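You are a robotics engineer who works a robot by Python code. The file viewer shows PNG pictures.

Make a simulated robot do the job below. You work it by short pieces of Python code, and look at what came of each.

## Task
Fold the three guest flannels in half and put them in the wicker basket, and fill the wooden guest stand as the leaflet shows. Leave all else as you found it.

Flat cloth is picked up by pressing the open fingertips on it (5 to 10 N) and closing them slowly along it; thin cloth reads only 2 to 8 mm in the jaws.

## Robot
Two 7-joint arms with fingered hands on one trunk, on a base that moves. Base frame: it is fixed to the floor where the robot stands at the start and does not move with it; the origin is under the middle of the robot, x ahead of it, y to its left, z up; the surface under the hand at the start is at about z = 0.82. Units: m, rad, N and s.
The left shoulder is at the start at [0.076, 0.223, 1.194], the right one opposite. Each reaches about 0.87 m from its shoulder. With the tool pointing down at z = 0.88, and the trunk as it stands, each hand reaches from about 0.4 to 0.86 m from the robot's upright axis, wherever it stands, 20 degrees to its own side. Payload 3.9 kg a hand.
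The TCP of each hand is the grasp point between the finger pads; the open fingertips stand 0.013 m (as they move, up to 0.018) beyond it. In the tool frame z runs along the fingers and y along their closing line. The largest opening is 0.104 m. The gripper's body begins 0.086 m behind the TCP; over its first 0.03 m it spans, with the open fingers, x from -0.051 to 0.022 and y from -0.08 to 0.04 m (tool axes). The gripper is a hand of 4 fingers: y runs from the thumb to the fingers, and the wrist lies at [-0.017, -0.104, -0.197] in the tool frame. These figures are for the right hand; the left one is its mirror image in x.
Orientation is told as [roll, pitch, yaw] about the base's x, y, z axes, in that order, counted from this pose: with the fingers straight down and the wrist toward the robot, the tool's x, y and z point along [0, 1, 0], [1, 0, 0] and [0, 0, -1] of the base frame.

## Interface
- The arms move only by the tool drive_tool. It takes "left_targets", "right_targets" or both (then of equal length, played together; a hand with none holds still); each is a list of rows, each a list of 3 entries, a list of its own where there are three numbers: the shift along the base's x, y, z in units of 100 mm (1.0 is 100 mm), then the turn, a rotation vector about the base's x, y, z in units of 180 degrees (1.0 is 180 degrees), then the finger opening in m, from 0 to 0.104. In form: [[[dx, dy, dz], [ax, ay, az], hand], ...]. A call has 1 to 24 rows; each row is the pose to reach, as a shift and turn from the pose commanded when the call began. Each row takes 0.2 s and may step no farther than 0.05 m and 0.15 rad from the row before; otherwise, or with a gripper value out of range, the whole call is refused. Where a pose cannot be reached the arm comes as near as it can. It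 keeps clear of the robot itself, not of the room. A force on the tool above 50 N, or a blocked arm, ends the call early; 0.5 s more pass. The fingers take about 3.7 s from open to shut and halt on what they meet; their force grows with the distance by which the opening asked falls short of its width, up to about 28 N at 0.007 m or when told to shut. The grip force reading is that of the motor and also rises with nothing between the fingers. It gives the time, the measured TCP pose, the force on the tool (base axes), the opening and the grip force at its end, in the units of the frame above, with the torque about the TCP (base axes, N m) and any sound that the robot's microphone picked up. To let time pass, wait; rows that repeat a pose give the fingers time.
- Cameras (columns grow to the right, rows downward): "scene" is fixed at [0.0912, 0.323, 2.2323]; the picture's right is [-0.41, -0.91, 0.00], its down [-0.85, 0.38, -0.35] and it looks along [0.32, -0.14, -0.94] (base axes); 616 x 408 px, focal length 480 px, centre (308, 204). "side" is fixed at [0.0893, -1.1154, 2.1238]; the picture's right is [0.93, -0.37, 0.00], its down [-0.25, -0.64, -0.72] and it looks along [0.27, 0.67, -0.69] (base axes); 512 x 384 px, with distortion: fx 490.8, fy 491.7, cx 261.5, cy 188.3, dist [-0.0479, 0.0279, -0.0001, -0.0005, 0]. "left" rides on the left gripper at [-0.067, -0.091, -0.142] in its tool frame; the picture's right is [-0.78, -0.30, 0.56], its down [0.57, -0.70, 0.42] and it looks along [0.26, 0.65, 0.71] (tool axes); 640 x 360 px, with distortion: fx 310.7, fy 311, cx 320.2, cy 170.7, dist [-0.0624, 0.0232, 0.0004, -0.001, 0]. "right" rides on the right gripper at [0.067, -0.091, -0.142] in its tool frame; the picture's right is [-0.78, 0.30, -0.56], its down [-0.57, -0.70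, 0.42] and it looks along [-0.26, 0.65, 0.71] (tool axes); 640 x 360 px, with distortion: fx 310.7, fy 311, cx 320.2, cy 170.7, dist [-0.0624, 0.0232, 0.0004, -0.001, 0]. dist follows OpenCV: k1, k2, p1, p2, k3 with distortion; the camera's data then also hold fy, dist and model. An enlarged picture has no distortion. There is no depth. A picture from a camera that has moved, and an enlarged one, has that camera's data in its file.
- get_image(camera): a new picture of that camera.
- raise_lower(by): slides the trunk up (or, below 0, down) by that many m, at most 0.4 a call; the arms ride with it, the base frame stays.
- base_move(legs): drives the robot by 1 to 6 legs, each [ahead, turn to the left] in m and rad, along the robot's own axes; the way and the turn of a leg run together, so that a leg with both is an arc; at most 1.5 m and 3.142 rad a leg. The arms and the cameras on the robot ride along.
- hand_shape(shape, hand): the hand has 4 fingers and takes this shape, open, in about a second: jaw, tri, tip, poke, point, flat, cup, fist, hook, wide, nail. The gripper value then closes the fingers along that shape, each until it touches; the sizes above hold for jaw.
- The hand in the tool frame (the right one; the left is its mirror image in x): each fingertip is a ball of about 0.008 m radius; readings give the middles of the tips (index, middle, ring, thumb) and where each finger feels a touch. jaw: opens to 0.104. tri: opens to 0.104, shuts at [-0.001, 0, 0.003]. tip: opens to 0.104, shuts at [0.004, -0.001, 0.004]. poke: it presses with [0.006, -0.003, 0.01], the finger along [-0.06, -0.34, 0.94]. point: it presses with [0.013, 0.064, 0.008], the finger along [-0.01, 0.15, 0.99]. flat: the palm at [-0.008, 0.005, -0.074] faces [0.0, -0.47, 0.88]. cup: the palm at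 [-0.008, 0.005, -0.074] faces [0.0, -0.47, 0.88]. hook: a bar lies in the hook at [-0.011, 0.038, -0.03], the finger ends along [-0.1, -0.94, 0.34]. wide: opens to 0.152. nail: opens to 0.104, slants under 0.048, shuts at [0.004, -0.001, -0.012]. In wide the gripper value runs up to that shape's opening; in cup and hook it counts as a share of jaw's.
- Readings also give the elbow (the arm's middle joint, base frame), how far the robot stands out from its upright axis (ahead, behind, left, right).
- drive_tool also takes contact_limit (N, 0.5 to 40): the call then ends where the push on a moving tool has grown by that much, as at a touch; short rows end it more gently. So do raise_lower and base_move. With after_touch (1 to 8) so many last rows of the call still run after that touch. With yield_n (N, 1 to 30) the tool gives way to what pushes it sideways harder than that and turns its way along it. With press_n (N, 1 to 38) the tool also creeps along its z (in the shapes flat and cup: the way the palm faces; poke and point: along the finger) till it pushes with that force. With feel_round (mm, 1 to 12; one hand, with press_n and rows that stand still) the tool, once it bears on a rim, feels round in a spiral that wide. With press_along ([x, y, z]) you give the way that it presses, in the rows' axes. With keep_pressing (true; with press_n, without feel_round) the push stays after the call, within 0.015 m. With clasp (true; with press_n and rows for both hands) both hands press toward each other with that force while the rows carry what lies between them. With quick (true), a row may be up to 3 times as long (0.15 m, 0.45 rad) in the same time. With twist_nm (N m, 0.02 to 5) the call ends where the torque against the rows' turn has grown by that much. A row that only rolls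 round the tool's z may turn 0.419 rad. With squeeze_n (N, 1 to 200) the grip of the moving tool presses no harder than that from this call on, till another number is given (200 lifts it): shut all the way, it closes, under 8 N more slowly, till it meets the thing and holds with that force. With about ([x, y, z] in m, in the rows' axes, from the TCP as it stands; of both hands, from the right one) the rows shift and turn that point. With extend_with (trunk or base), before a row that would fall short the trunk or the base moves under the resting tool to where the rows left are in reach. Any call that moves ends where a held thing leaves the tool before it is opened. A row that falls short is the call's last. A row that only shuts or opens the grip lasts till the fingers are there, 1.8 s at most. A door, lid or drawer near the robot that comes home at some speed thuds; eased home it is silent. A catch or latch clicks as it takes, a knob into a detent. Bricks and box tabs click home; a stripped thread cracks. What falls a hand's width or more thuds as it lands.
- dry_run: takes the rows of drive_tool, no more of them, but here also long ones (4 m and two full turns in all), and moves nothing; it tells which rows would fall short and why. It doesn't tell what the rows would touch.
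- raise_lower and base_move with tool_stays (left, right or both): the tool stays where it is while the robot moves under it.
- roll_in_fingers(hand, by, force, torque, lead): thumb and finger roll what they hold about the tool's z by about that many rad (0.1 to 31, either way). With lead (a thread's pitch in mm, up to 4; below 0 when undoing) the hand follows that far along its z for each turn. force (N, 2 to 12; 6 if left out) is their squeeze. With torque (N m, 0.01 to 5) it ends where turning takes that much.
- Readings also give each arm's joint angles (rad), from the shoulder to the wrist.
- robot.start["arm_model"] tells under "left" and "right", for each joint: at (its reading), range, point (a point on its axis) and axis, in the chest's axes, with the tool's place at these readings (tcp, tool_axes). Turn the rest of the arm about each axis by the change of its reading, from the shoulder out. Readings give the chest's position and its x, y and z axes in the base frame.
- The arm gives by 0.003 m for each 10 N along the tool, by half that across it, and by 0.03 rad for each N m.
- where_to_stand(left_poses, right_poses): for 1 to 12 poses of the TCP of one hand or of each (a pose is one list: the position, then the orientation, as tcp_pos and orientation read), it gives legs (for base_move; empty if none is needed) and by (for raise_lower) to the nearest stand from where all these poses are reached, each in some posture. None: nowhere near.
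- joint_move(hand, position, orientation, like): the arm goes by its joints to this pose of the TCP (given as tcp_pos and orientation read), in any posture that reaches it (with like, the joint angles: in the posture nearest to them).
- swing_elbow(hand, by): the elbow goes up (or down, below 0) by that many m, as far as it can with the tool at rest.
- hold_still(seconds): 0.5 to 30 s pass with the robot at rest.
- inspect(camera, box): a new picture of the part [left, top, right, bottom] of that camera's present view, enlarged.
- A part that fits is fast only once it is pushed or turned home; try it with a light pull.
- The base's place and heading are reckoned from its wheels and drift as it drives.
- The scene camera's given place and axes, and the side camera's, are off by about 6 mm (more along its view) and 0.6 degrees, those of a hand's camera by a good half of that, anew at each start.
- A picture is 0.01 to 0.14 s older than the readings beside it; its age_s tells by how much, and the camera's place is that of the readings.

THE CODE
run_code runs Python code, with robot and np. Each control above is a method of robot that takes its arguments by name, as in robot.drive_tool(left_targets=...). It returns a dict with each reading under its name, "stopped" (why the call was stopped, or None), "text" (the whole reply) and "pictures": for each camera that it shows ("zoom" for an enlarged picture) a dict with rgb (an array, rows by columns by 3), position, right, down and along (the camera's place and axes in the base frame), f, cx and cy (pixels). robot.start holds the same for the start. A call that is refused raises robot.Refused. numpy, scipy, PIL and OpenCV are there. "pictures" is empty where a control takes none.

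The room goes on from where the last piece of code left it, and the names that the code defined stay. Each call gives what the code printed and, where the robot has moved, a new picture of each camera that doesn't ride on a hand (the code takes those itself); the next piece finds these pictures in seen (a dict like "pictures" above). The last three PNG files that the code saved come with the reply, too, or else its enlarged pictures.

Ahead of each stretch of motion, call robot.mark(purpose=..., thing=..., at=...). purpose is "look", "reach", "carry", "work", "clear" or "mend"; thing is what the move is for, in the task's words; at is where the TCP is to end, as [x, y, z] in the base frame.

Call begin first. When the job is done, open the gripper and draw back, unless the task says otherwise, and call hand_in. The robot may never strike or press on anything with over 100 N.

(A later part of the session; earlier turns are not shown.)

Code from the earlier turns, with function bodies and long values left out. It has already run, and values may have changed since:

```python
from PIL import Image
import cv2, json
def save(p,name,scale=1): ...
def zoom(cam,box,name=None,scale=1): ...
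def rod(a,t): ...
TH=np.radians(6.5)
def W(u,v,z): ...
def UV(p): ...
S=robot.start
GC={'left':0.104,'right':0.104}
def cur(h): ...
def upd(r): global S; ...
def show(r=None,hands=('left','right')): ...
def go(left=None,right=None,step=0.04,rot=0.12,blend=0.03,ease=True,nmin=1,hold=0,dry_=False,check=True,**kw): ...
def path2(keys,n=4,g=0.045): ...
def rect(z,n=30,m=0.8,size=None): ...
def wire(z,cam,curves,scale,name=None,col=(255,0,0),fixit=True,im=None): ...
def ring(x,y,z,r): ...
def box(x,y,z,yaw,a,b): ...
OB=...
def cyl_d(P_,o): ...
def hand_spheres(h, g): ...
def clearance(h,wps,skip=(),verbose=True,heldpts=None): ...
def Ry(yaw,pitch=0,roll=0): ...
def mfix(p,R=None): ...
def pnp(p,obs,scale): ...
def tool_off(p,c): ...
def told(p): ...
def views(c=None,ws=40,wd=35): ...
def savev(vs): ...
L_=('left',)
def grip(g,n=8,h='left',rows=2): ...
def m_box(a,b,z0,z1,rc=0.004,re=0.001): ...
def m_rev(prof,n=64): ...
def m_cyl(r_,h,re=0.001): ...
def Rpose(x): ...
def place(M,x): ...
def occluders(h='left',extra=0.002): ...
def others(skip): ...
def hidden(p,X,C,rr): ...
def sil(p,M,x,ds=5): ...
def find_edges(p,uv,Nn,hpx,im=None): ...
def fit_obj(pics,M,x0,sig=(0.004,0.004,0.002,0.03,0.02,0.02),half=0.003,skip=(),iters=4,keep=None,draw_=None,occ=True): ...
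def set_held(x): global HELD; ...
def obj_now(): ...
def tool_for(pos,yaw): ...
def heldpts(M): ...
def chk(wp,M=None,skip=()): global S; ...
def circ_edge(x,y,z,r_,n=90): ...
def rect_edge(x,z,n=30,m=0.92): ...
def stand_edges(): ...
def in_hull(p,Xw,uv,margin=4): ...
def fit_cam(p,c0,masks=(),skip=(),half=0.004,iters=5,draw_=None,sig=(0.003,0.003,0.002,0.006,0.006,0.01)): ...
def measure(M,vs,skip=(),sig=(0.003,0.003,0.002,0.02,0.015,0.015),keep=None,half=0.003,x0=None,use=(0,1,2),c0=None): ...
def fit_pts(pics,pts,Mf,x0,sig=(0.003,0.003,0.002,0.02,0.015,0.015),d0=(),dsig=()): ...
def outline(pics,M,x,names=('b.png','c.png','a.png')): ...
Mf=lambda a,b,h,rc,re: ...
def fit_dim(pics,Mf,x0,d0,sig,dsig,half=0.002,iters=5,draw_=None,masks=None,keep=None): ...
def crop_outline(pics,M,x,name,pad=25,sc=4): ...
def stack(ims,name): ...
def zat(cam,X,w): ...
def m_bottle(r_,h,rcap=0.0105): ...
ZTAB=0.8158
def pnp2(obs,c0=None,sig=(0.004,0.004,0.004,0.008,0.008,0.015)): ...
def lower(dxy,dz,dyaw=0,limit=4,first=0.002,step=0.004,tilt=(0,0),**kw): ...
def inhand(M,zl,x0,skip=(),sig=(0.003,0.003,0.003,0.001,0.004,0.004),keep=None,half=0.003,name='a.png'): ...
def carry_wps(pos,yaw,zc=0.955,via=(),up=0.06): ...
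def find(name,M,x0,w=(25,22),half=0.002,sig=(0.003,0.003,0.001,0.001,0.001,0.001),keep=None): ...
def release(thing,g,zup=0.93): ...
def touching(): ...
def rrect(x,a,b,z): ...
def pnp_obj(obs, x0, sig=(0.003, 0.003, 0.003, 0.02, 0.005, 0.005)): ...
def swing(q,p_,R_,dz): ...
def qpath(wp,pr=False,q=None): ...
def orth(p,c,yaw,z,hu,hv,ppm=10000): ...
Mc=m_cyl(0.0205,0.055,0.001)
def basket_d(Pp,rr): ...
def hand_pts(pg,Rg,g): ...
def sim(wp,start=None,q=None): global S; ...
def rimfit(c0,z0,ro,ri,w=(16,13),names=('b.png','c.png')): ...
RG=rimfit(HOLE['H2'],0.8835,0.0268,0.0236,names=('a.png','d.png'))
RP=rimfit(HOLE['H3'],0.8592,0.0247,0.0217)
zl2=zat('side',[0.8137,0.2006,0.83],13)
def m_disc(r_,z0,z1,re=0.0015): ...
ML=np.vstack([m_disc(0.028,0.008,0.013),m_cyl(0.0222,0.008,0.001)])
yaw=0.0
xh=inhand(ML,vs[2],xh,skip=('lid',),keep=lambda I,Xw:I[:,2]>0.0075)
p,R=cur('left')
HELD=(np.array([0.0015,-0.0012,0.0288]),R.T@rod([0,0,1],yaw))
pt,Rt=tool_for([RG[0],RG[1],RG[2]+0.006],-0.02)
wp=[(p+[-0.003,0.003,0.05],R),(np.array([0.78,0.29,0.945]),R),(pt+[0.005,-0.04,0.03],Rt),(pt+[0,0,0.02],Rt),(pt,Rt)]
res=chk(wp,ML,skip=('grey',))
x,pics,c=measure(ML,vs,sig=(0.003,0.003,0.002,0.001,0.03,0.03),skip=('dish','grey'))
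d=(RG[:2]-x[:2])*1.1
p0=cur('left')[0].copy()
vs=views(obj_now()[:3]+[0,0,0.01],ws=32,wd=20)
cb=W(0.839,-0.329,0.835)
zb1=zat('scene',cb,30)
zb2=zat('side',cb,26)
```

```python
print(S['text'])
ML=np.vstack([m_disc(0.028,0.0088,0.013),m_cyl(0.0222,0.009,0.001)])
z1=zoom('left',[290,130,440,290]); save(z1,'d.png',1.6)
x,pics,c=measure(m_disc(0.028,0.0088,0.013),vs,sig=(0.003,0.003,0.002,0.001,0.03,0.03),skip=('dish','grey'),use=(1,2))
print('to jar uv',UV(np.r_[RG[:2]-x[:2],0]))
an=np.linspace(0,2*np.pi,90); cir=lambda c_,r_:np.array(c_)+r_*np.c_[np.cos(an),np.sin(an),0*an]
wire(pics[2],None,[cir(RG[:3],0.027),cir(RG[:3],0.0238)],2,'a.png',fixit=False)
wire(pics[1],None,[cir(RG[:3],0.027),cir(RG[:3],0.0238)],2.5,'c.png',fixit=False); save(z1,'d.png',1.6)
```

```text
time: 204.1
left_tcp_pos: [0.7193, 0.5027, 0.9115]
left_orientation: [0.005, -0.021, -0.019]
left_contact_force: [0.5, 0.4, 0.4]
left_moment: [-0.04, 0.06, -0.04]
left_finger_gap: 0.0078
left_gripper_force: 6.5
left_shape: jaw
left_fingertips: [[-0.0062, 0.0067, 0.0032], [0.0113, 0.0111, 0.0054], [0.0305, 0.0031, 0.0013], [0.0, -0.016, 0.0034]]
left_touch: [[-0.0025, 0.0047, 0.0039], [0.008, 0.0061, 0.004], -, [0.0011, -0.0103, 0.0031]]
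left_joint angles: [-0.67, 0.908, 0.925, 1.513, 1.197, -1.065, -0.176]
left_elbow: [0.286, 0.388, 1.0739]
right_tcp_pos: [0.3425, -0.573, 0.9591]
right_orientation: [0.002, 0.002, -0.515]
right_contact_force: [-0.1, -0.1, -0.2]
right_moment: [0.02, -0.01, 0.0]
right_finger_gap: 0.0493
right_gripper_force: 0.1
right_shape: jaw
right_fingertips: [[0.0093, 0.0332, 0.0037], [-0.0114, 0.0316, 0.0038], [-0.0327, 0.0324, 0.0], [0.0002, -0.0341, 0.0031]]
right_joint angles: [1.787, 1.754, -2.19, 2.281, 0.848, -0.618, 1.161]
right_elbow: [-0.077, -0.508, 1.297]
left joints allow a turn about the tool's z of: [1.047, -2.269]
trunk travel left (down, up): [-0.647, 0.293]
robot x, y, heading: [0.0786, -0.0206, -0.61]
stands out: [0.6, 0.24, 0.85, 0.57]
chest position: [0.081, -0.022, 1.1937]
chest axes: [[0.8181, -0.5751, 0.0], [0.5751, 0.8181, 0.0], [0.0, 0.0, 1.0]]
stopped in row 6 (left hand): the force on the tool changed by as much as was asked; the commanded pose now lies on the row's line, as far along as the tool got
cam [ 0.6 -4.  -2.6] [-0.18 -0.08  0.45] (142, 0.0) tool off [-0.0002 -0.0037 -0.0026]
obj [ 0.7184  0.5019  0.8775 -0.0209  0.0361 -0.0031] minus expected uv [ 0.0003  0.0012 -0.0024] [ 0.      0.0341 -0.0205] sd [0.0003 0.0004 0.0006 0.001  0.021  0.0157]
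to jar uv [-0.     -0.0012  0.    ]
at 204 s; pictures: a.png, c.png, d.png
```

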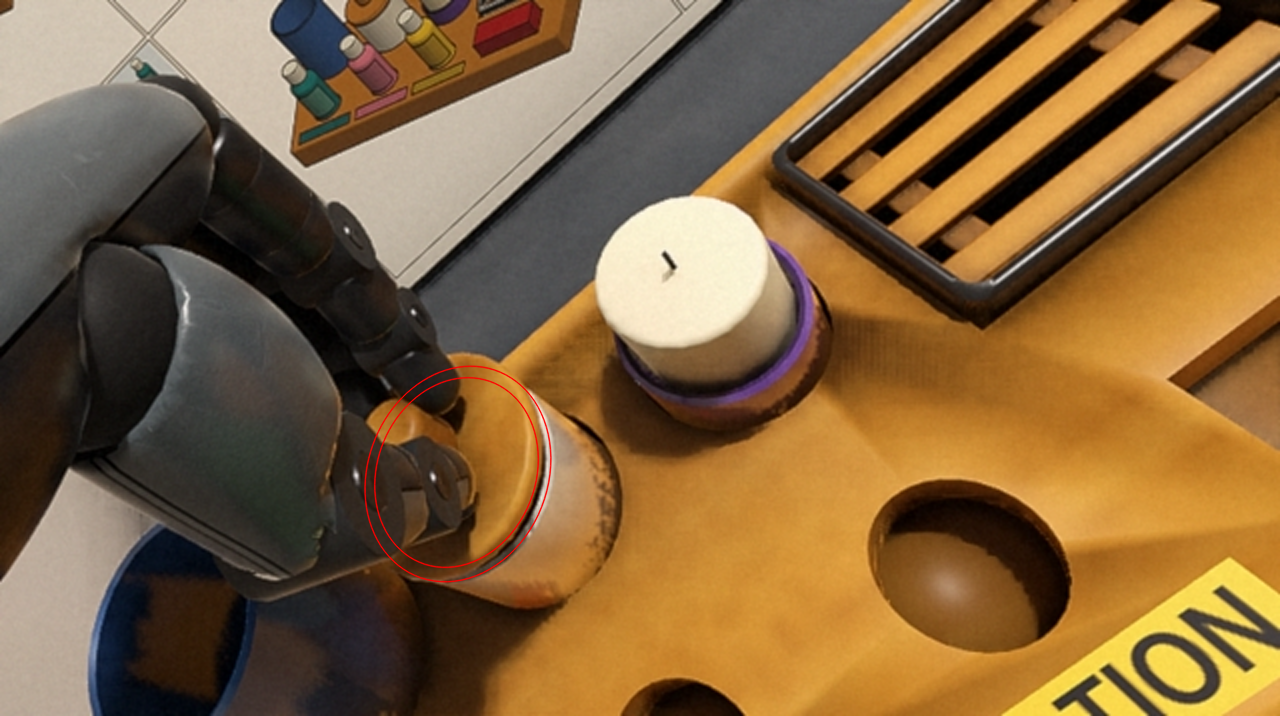

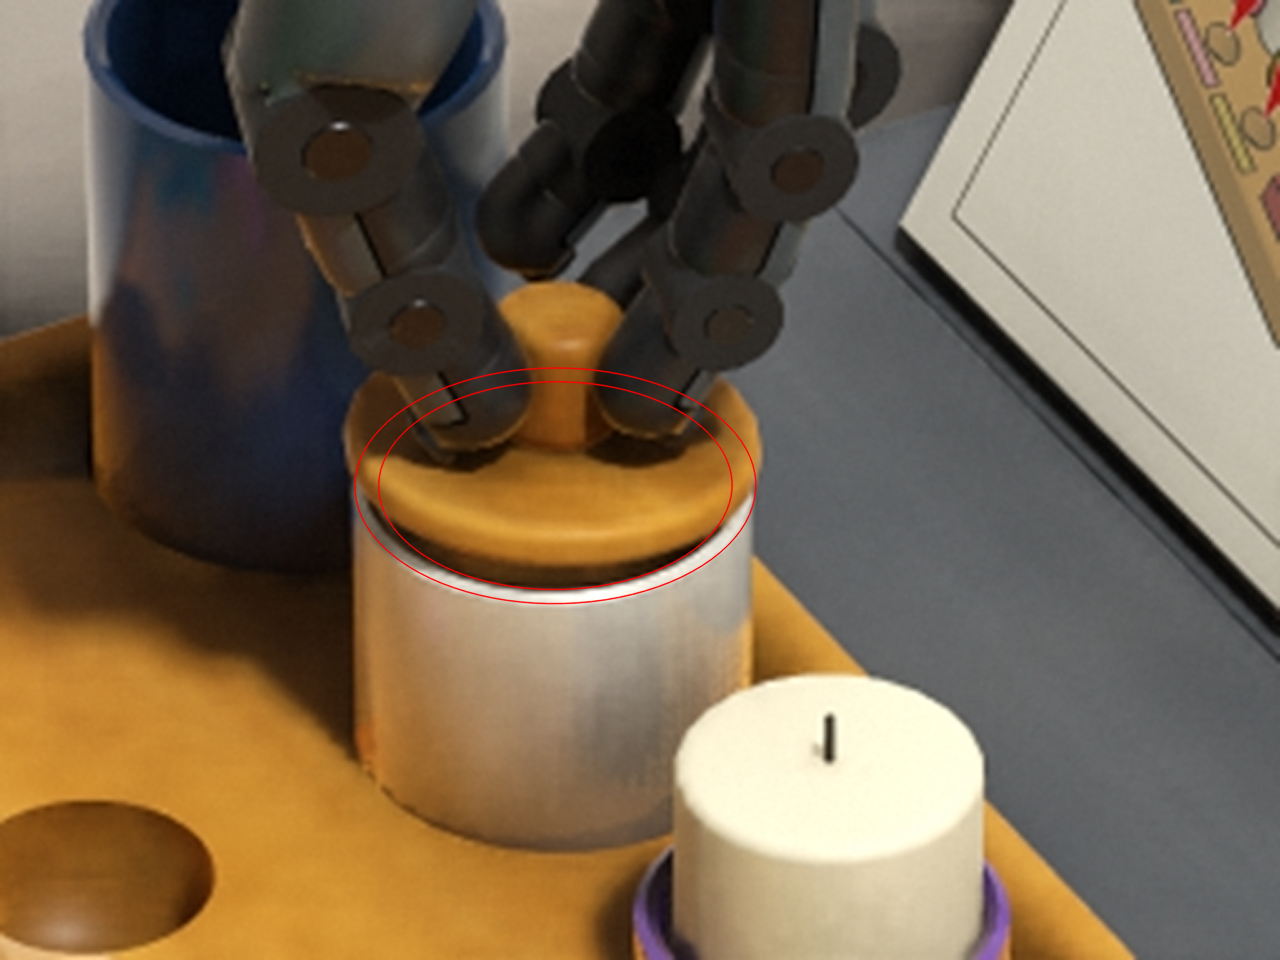

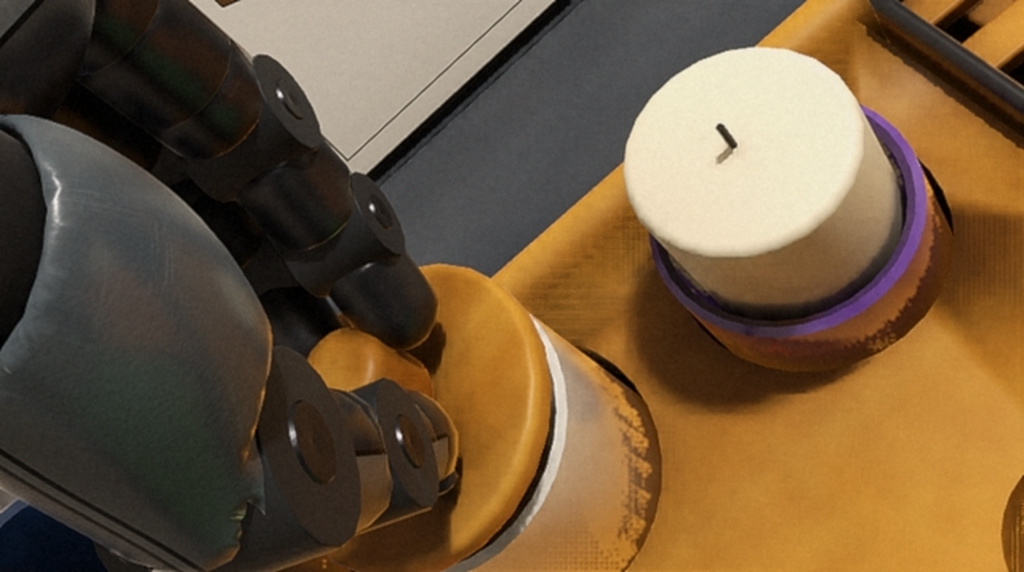

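```python
p0=cur('left')[0].copy()
robot.mark(purpose='work',thing='wooden lid',at=[float(p0[0]),float(p0[1]),float(p0[2]-0.005)])
r=upd(robot.drive_tool(left_targets=[[[0,0,0],[0,0,0],float(GC['left'])]]*2,press_n=4)); show(hands=L_)
print('moved uv',UV(cur('left')[0]-p0),'obj',obj_now().round(4))
vs=views(np.r_[RG[:2],0.889],ws=32,wd=20); save(vs[1],'c.png',2.5); save(zoom('left',[290,130,440,290]),'a.png',1.6)
```

```text
t 204.9 stopped None base [0.0786, -0.0206, -0.61] chest [0.0805, -0.0223, 1.1938]
left uv [0.7715 0.4181 0.9112] xyz [0.7192, 0.5027, 0.9112] ori [0.005, -0.023, -0.019] F [0.1, 0.4, 2.5] gap 0.0071 gf 7.6 elb [0.286, 0.388, 1.0739] q [-0.668, 0.906, 0.923, 1.511, 1.196, -1.061, -0.178]
  > left_touch: [[-0.0015, 0.004, 0.0037], [0.0083, 0.0058, 0.0039], -, [0.001, -0.0096, 0.0037]]
  > left joints allow a turn about the tool's z of: [1.047, -2.793]
moved uv [-0.0001  0.     -0.0003] obj [ 0.7182  0.5008  0.8795 -0.0209  0.0019  0.0154]
at 205 s; pictures: scene, side, c.png, a.png
```

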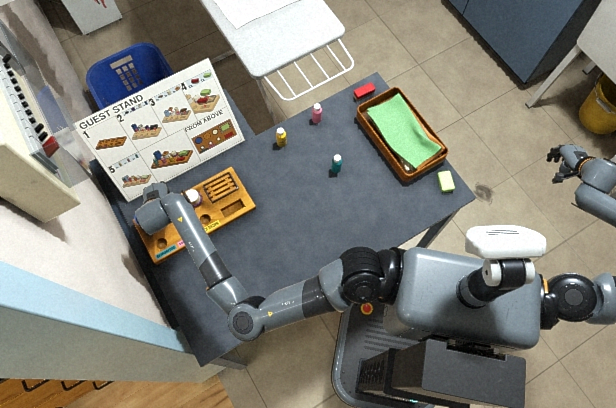

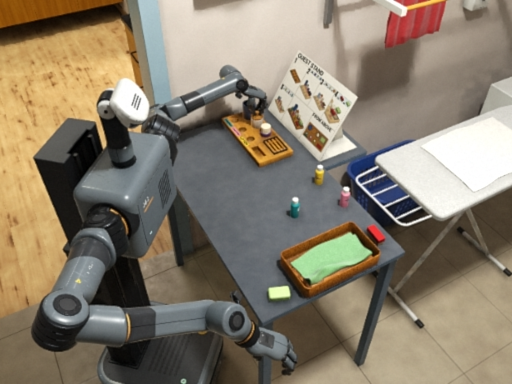

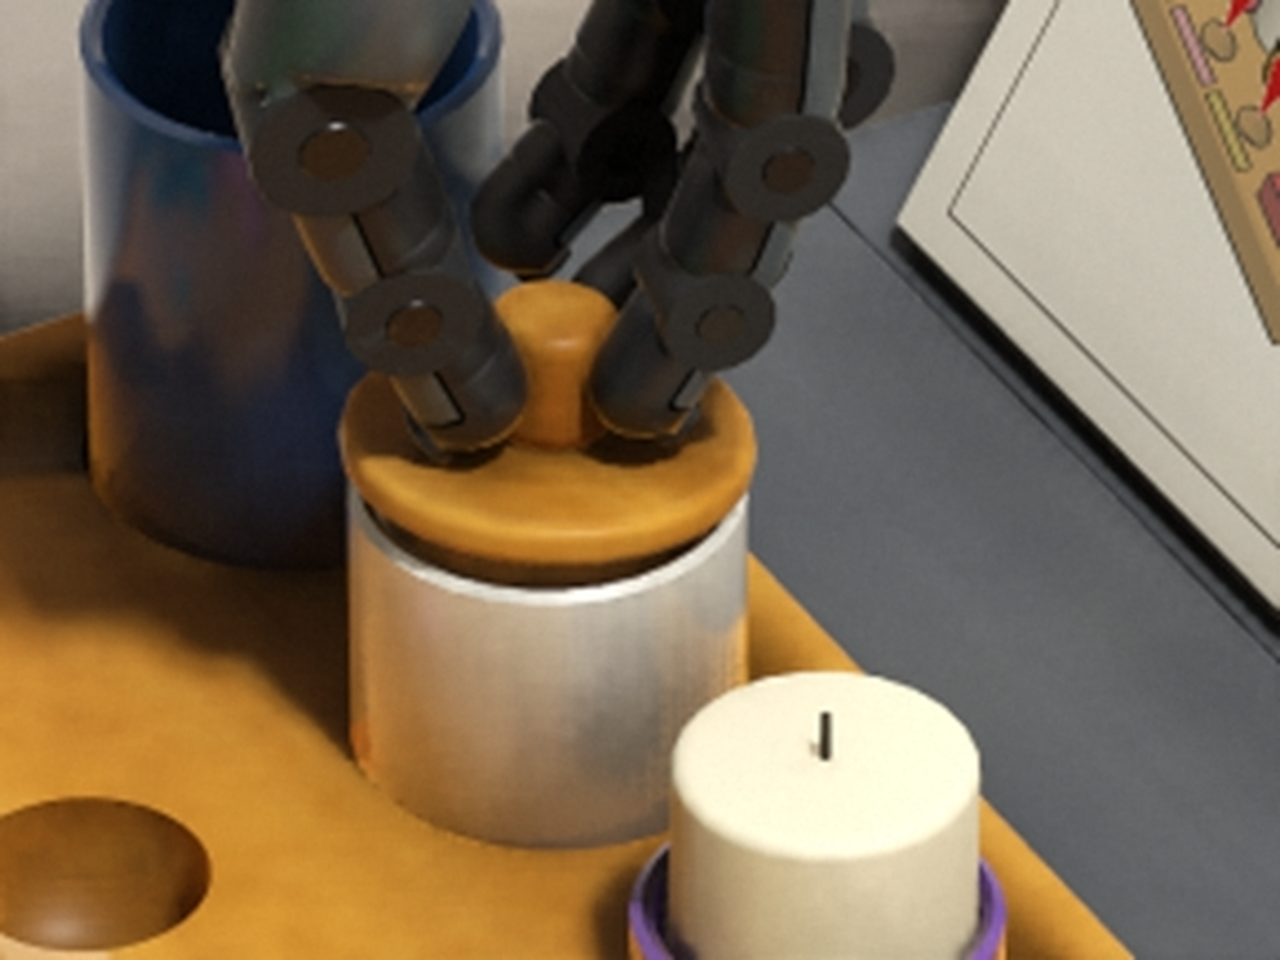

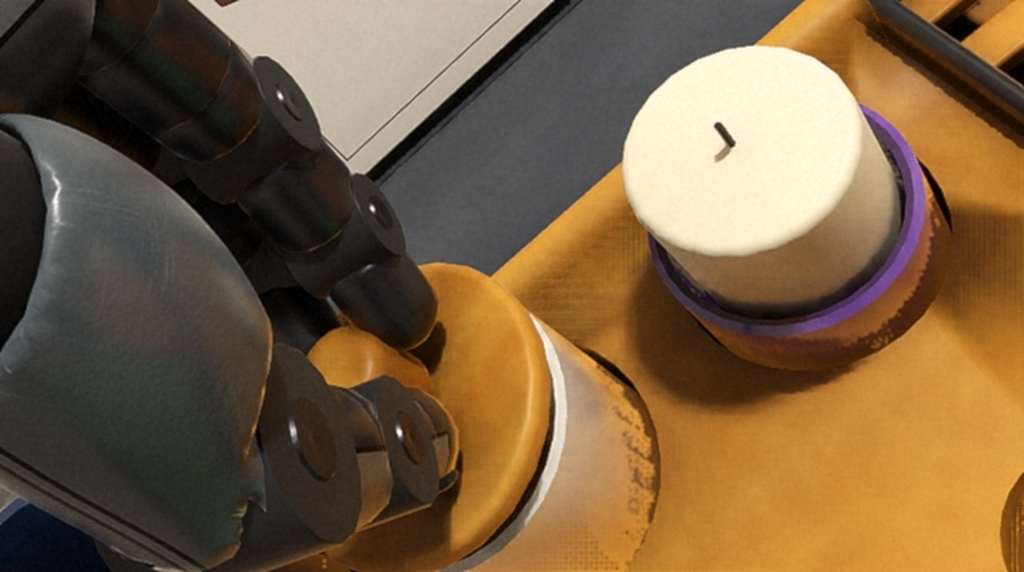

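```python
print([l for l in S['text'].split('\n') if 'moment' in l or 'force' in l])
def enh(p,box,name,s=3,g=0.55):
    a=p['rgb'][box[1]:box[3],box[0]:box[2]].astype(np.uint8); a=cv2.resize(a,None,fx=s,fy=s,interpolation=cv2.INTER_CUBIC); Image.fromarray((255*(a/255.)**g).astype(np.uint8)).save(name)
enh(zl2,(90,150,350,300),'a.png',5)
z2=zat('side',np.r_[RG[:2],0.886],9); enh(z2,(0,0,512,384),'c.png',2.5,0.7)
z3=zoom('left',[315,170,385,290]); enh(z3,(0,0,640,360),'b.png',2,0.7)
```

```text
['left_contact_force: [0.1, 0.4, 2.5]', 'left_mean force: [0.22, 0.63, 2.38]', 'left_moment: [-0.05, 0.03, -0.04]', 'left_gripper_force: 7.6', 'right_contact_force: [-0.2, -0.1, -0.2]', 'right_mean force: [-0.16, -0.09, -0.2]', 'right_moment: [0.01, -0.04, 0.01]', 'right_gripper_force: 0.1']
at 205 s; pictures: a.png, c.png, b.png
```

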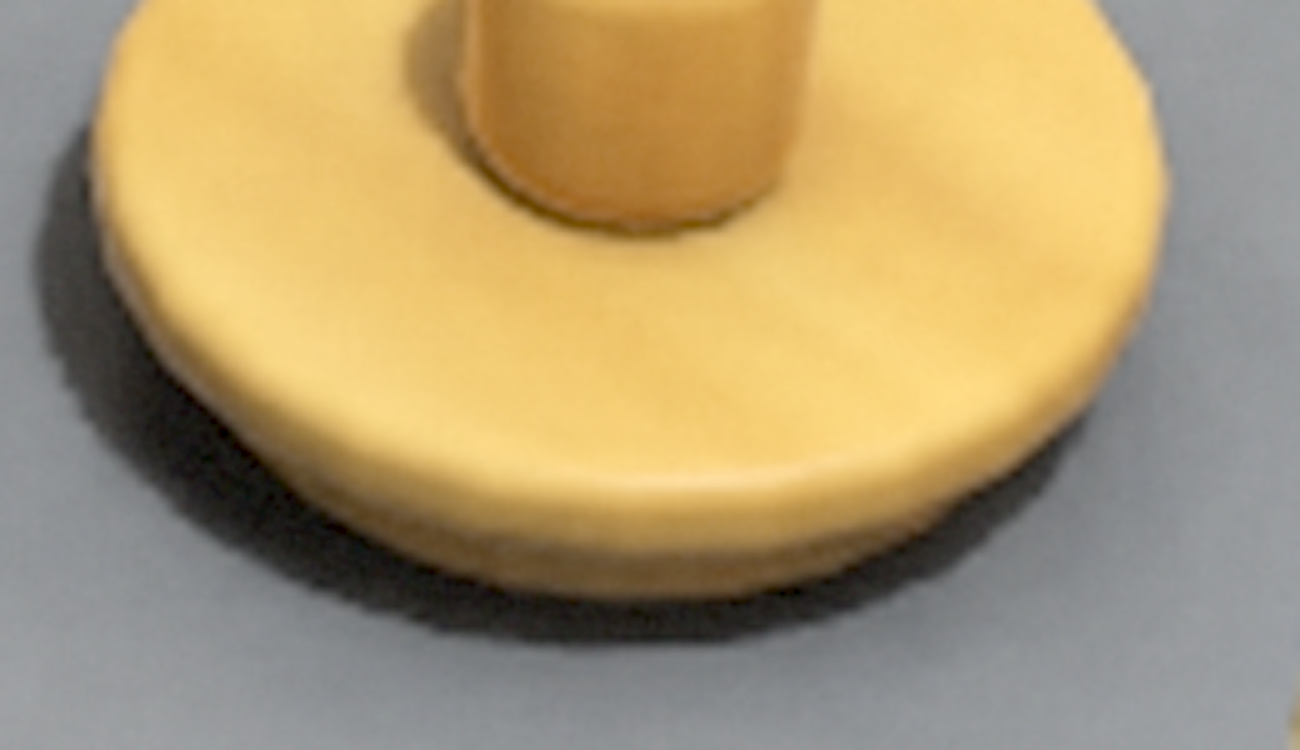

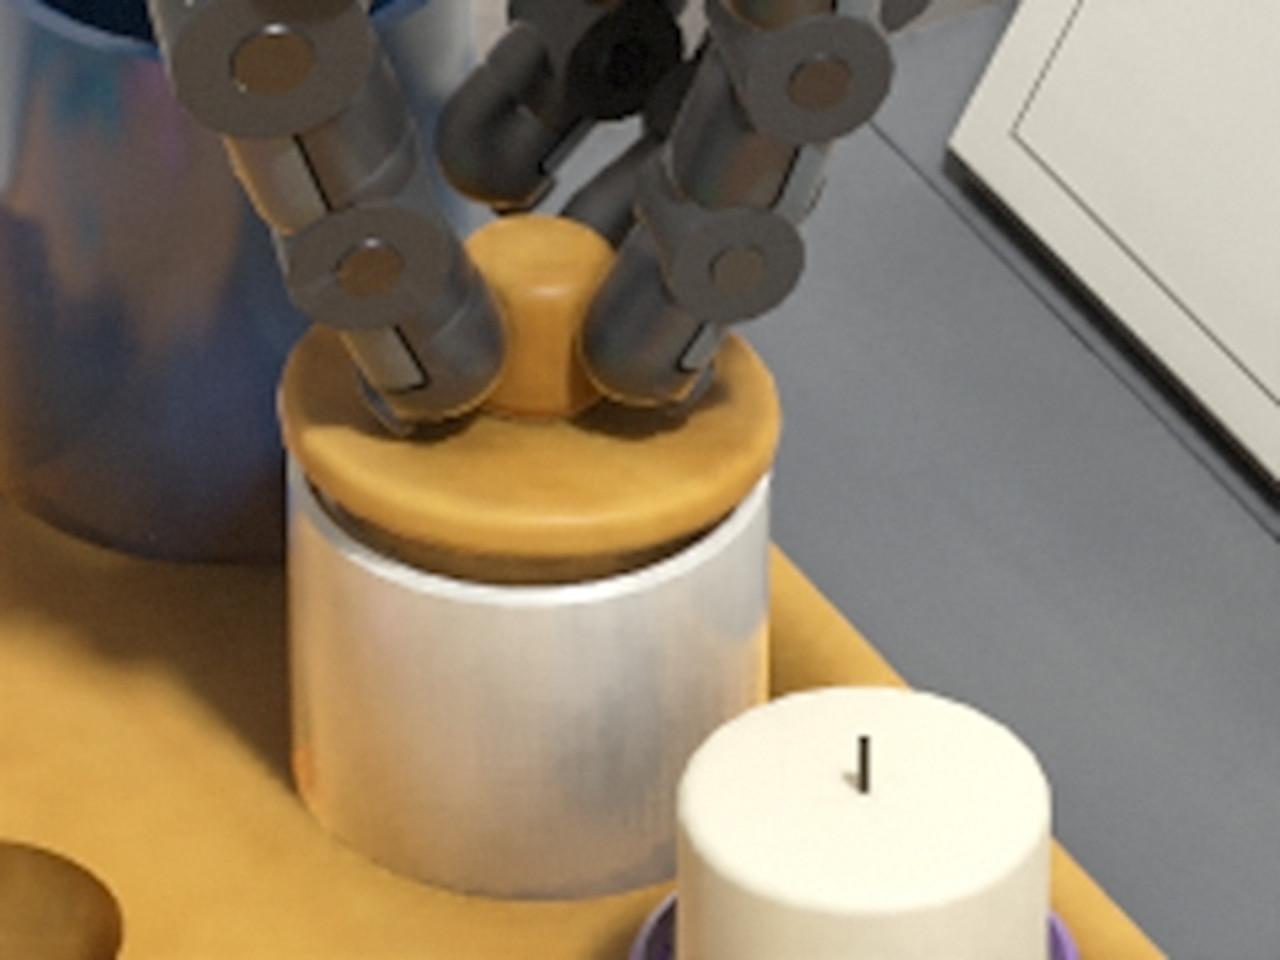

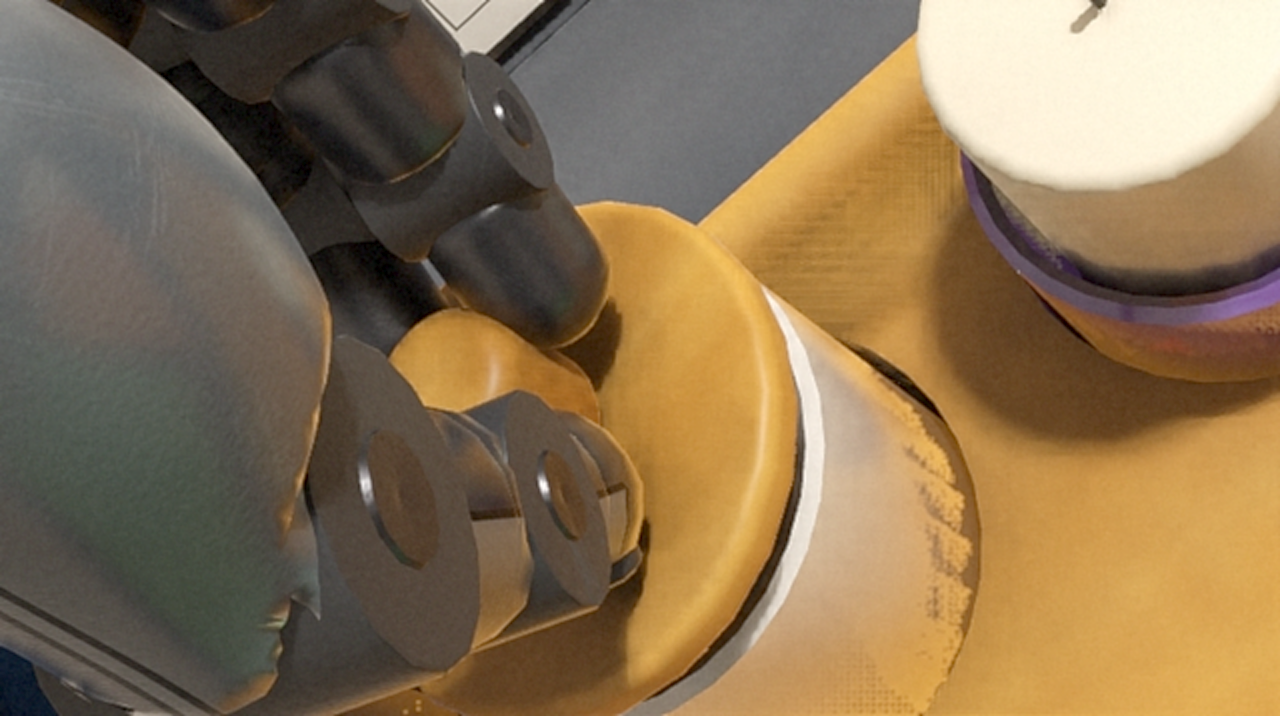

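```python
p0=cur('left')[0].copy()
r=upd(robot.drive_tool(left_targets=[[[0,0,0],[0,0,0],float(GC['left'])]]*4,press_n=12)); show(hands=L_)
print([l for l in S['text'].split('\n') if l.startswith('left') and ('moment' in l or 'force' in l)])
print('moved uv',UV(cur('left')[0]-p0),'obj',obj_now().round(4))
z2=zat('side',np.r_[RG[:2],0.886],9); enh(z2,(0,0,512,384),'c.png',2.5,0.7)
z3=zoom('left',[315,170,385,290]); enh(z3,(0,0,640,360),'b.png',2,0.7)
```

```text
t 205.9 stopped None base [0.0786, -0.0206, -0.61] chest [0.0797, -0.0231, 1.1935]
left uv [0.7716 0.4173 0.9086] xyz [0.7194, 0.502, 0.9086] ori [0.0, -0.025, -0.021] F [-1.0, 0.2, 7.0] gap 0.0082 gf 8.1 elb [0.2882, 0.387, 1.0729] q [-0.661, 0.906, 0.918, 1.501, 1.201, -1.059, -0.187]
  > left_touch: [[-0.0026, 0.0036, 0.003], [0.0083, 0.0058, 0.0035], -, [0.0015, -0.0103, 0.0035]]
  > left joints allow a turn about the tool's z of: [1.047, -2.618]
['left_contact_force: [-1.0, 0.2, 7.0]', 'left_mean force: [-0.33, 1.02, 7.29]', 'left_moment: [-0.01, 0.09, -0.03]', 'left_gripper_force: 8.1']
moved uv [ 0.0001 -0.0007 -0.0026] obj [ 0.7185  0.4999  0.8769 -0.023  -0.0031  0.0135]
at 206 s; pictures: scene, side, c.png, b.png
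```

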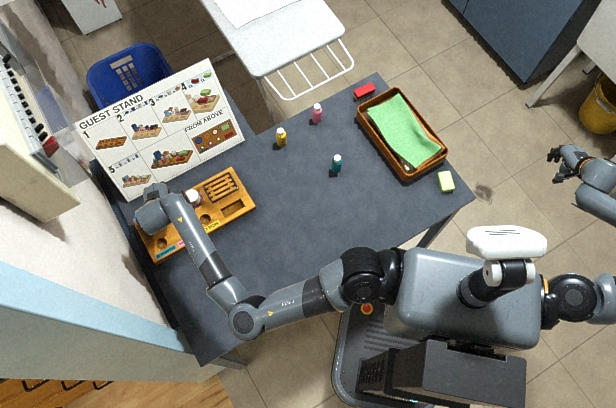

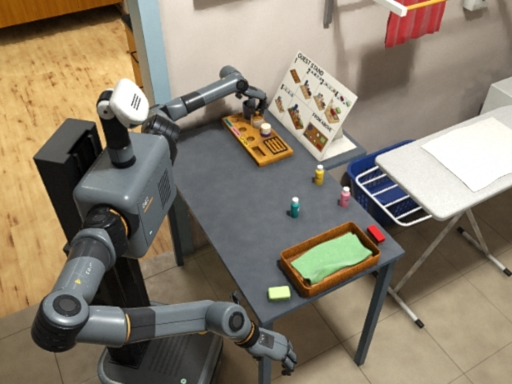

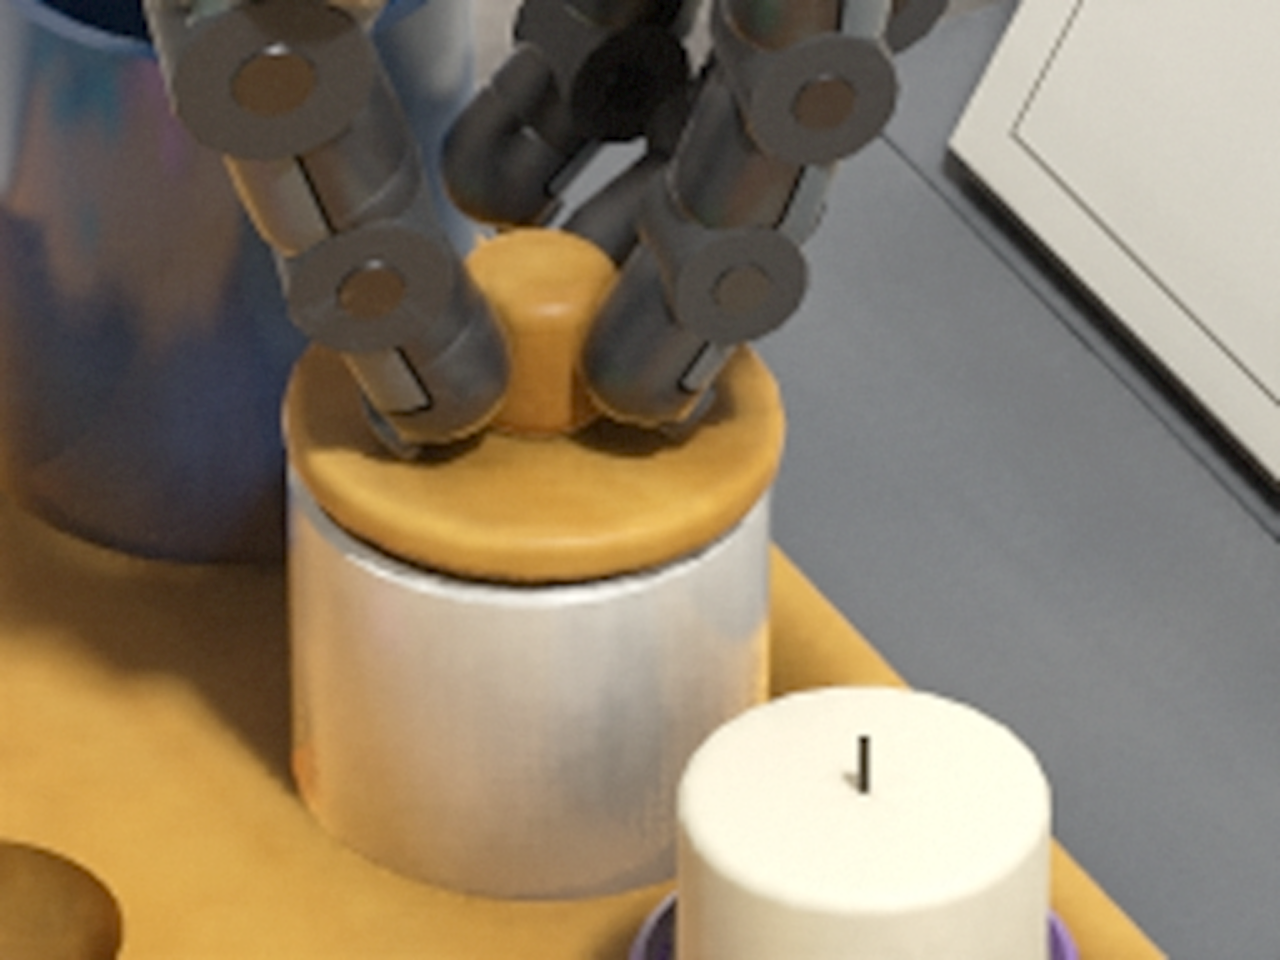

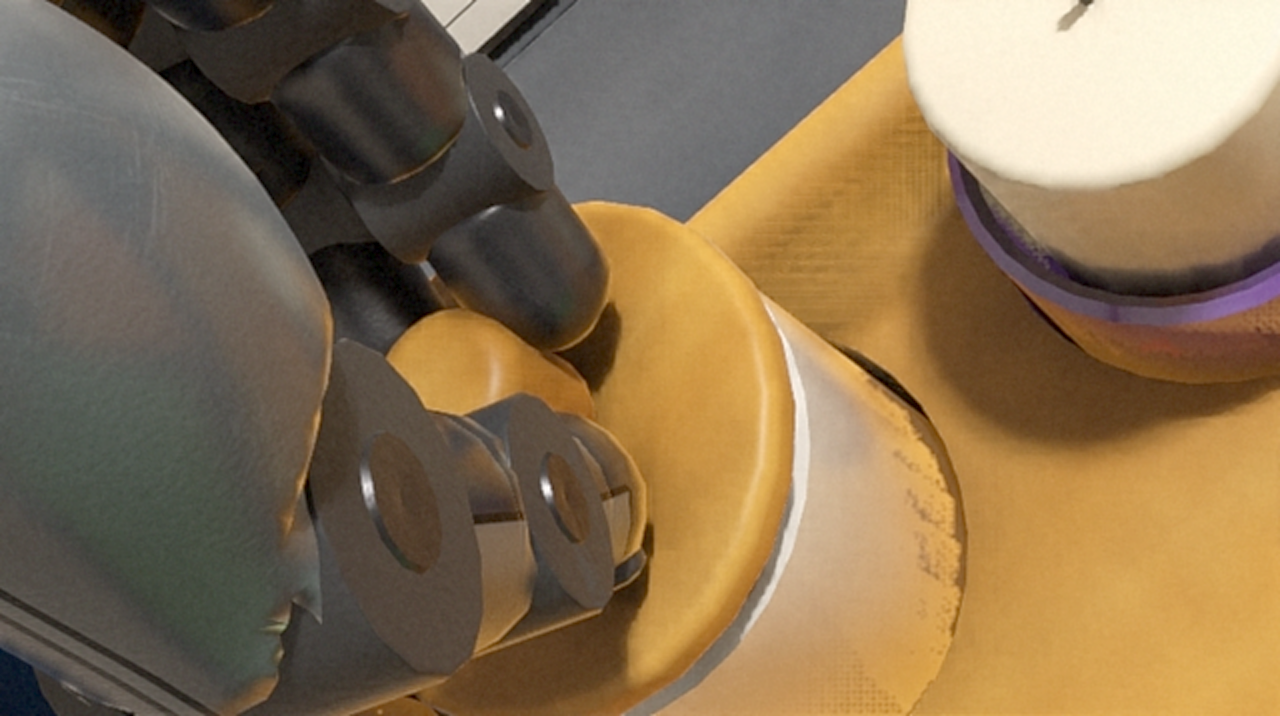

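```python
p0=cur('left')[0].copy()
r=upd(robot.drive_tool(left_targets=[[[0,0,0],[0,0,0],float(GC['left'])]]*7,press_n=18)); show(hands=L_)
print([l for l in S['text'].split('\n') if l.startswith('left') and ('moment' in l or 'force' in l)])
print('moved uv',UV(cur('left')[0]-p0),'obj',obj_now().round(4))
z2=zat('side',np.r_[RG[:2],0.886],9); enh(z2,(0,0,512,384),'c.png',2.5,0.7)
z3=zoom('left',[315,170,385,290]); enh(z3,(0,0,640,360),'b.png',2,0.7)
```

```text
t 207.6 stopped None base [0.0786, -0.0206, -0.61] chest [0.0777, -0.0241, 1.1939]
left uv [0.771  0.4166 0.9051] xyz [0.7189, 0.5012, 0.9051] ori [0.004, -0.028, -0.021] F [-2.6, 0.8, 17.4] gap 0.0078 gf 8.2 elb [0.2879, 0.386, 1.071] q [-0.654, 0.901, 0.908, 1.496, 1.194, -1.047, -0.188]
  > left_touch: [[-0.0027, 0.003, 0.0037], [0.0082, 0.0056, 0.0038], -, [-0.0012, -0.0138, 0.0078]]
  > left joints allow a turn about the tool's z of: [1.047, -2.618]
['left_contact_force: [-2.6, 0.8, 17.4]', 'left_mean force: [-2.03, 0.34, 13.77]', 'left_moment: [-0.01, 0.21, 0.01]', 'left_gripper_force: 8.2']
moved uv [-0.0006 -0.0007 -0.0035] obj [ 0.7181  0.4992  0.8734 -0.0229  0.0009  0.0104]
at 208 s; pictures: scene, side, c.png, b.png
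```

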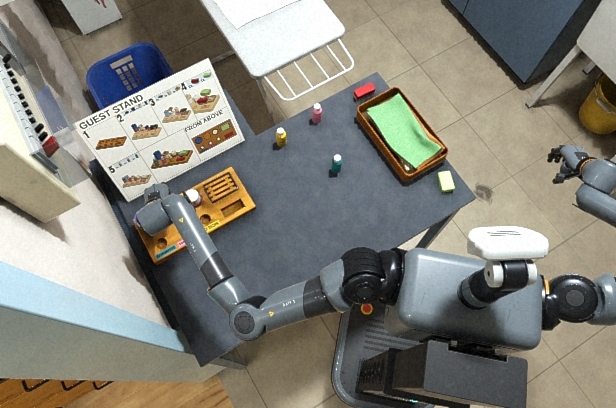

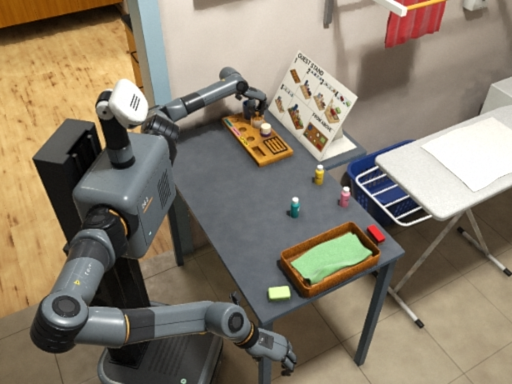

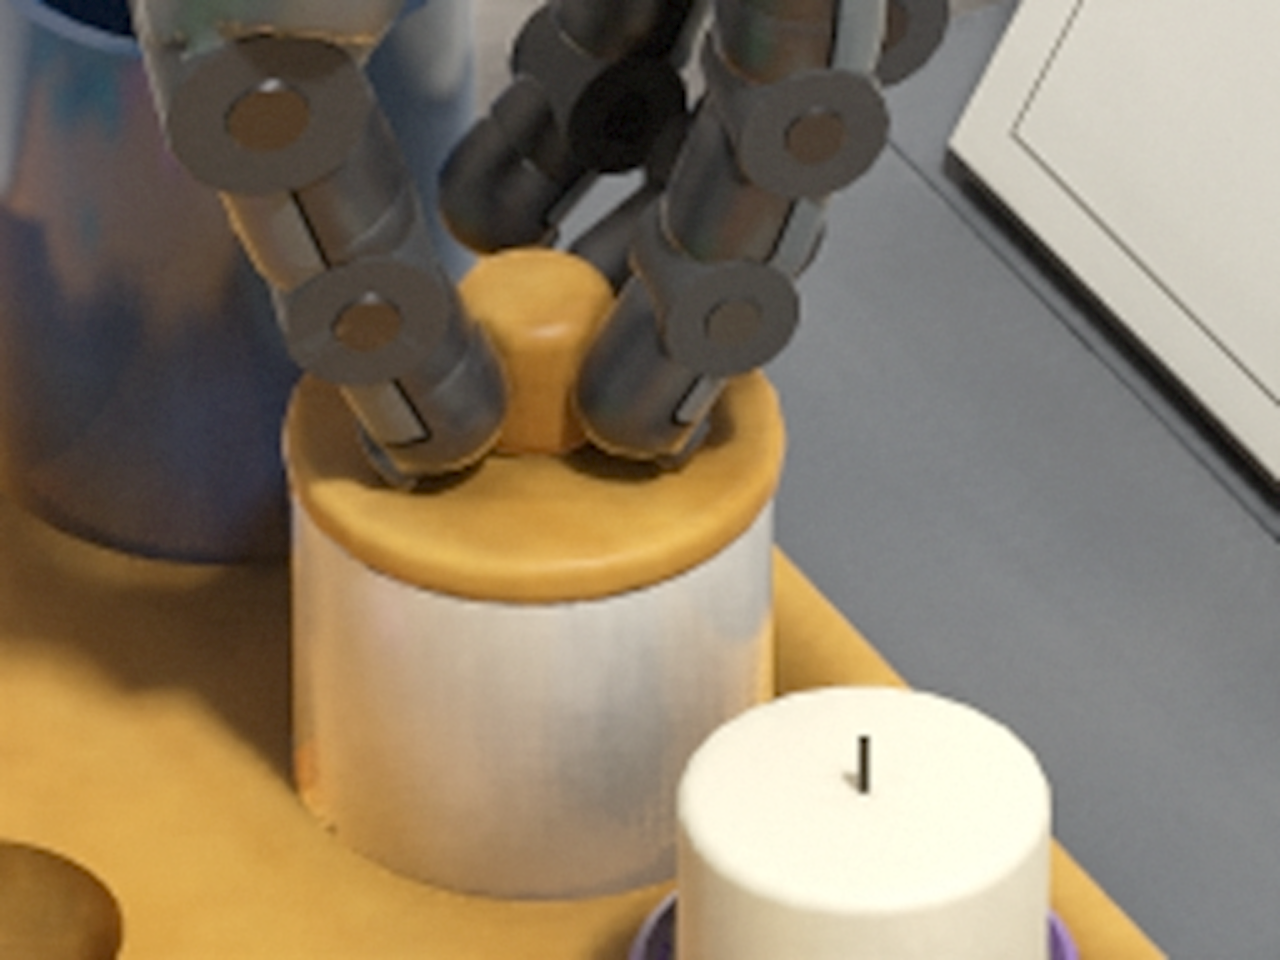

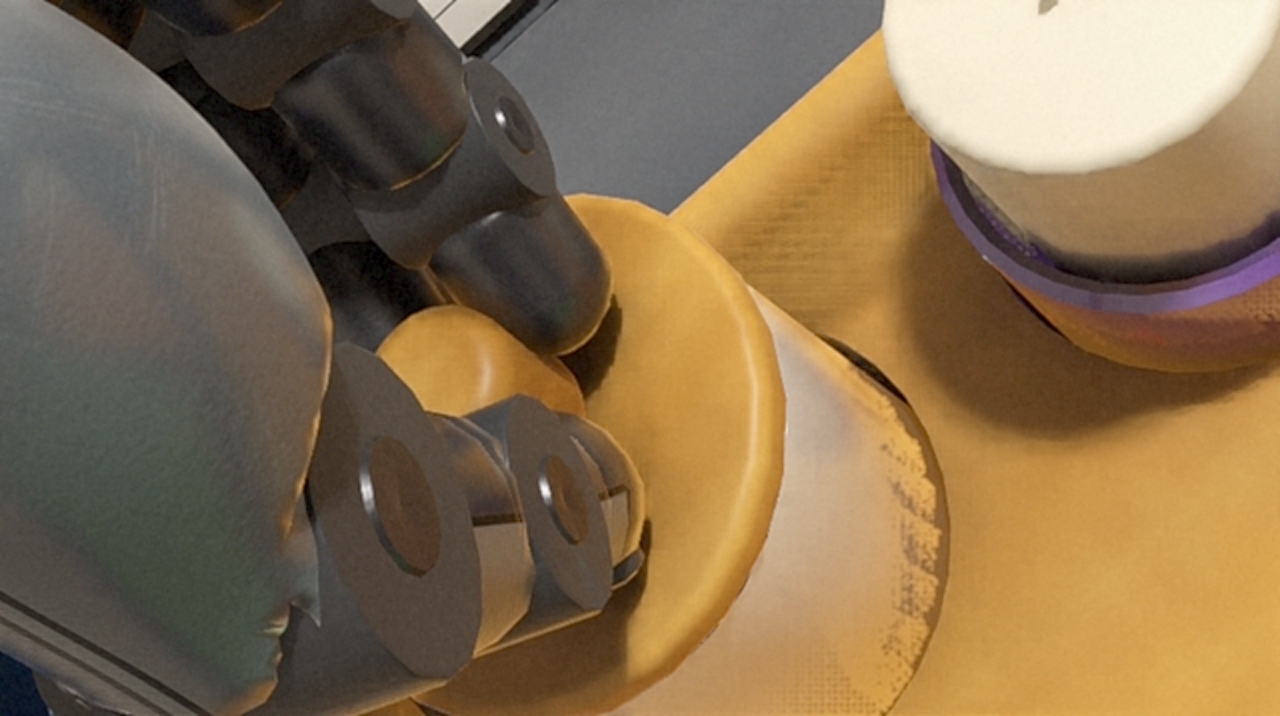

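```python
p,R=cur('left'); robot.mark(purpose='clear',thing='wooden lid',at=[float(p[0]),float(p[1]),0.95])
r=upd(robot.drive_tool(left_targets=[[[0,0,0.04],[0,0,0],0.022],[[0,0,0.06],[0,0,0],0.028]])); GC['left']=0.028; show(hands=L_)
z2=zat('side',np.r_[RG[:2]+[0.004,-0.02],0.88],24)
Mlid=m_disc(0.028,0.008,0.013)
xl2,sd=fit_obj([z2],Mlid,[RG[0],RG[1],0.8754,0,0,0],sig=(0.0005,0.0005,0.003,0.001,0.003,0.003),skip=('grey','blue','candle','purple'),half=0.0015,draw_=['a.png']); print('lid',xl2.round(4))
xc2,sd=fit_obj([z2],Mc,[RP[0],RP[1],0.8275,0,0,0],sig=(0.0005,0.0003,0.003,0.001,0.003,0.003),skip=('grey','blue','candle','purple'),half=0.0015,keep=lambda I,Xw:I[:,2]>0.04,draw_=['d.png']); print('candle',xc2.round(4))
cb=W(0.839,-0.329,ZTAB)
xb=fit_pts([zb1,zb2],[[(436,420),(424,485),(600,338),(783,256),(835,318),(874,380),(862,445),(512,604),(700,518)],[(374,250),(353,328),(528,187),(450,214),(680,350),(817,517),(797,595),(637,659),(500,505)]],lambda a,b,z0,z1:m_box(a,b,z0,z1,0.0025,0.002),[cb[0],cb[1],ZTAB,TH-0.045,0,0],sig=(0.003,0.003,1e-5,0.05,1e-4,1e-4),d0=(0.03,0.07,0.015,0.033),dsig=(0.002,0.002,0.003,0.003))
print(UV(xb[:3]))
```

```text
t 208.4 stopped None base [0.0786, -0.0206, -0.61] chest [0.0797, -0.023, 1.1937]
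left uv [0.7713 0.4167 0.9048] xyz [0.7192, 0.5013, 0.9048] ori [0.0, -0.023, -0.021] F [0.1, 0.0, 7.3] gap 0.0136 gf 0.1 elb [0.2879, 0.386, 1.071] q [-0.658, 0.901, 0.913, 1.499, 1.197, -1.054, -0.187]
  > left_touch: [-, [0.016, 0.0109, 0.0135], -, [-0.0027, -0.0176, 0.0101]]
  > left joints allow a turn about the tool's z of: [1.047, -2.618]
lid [ 7.183e-01  5.008e-01  8.746e-01  0.000e+00  1.000e-04 -1.000e-04]
candle [ 7.290e-01  4.289e-01  8.283e-01 -0.000e+00  2.000e-04  5.000e-04]
res mm [-0.3  0.2  0.4  0.2  0.  -0.2  0.5 -0.2 -0.2 -0.2  0.3 -0.1  0.2 -0.1
 -0.3  0.1 -0.  -0. ]
x [ 0.8705 -0.2321  0.8158  0.0658 -0.      0.      0.0295  0.0698  0.0163
  0.035 ] sd [0.0002 0.0002 0.     0.01   0.0001 0.0001 0.0006 0.0005 0.0007 0.0006]
[ 0.8387 -0.3292  0.8158]
at 209 s; pictures: scene, side, a.png, d.png
```

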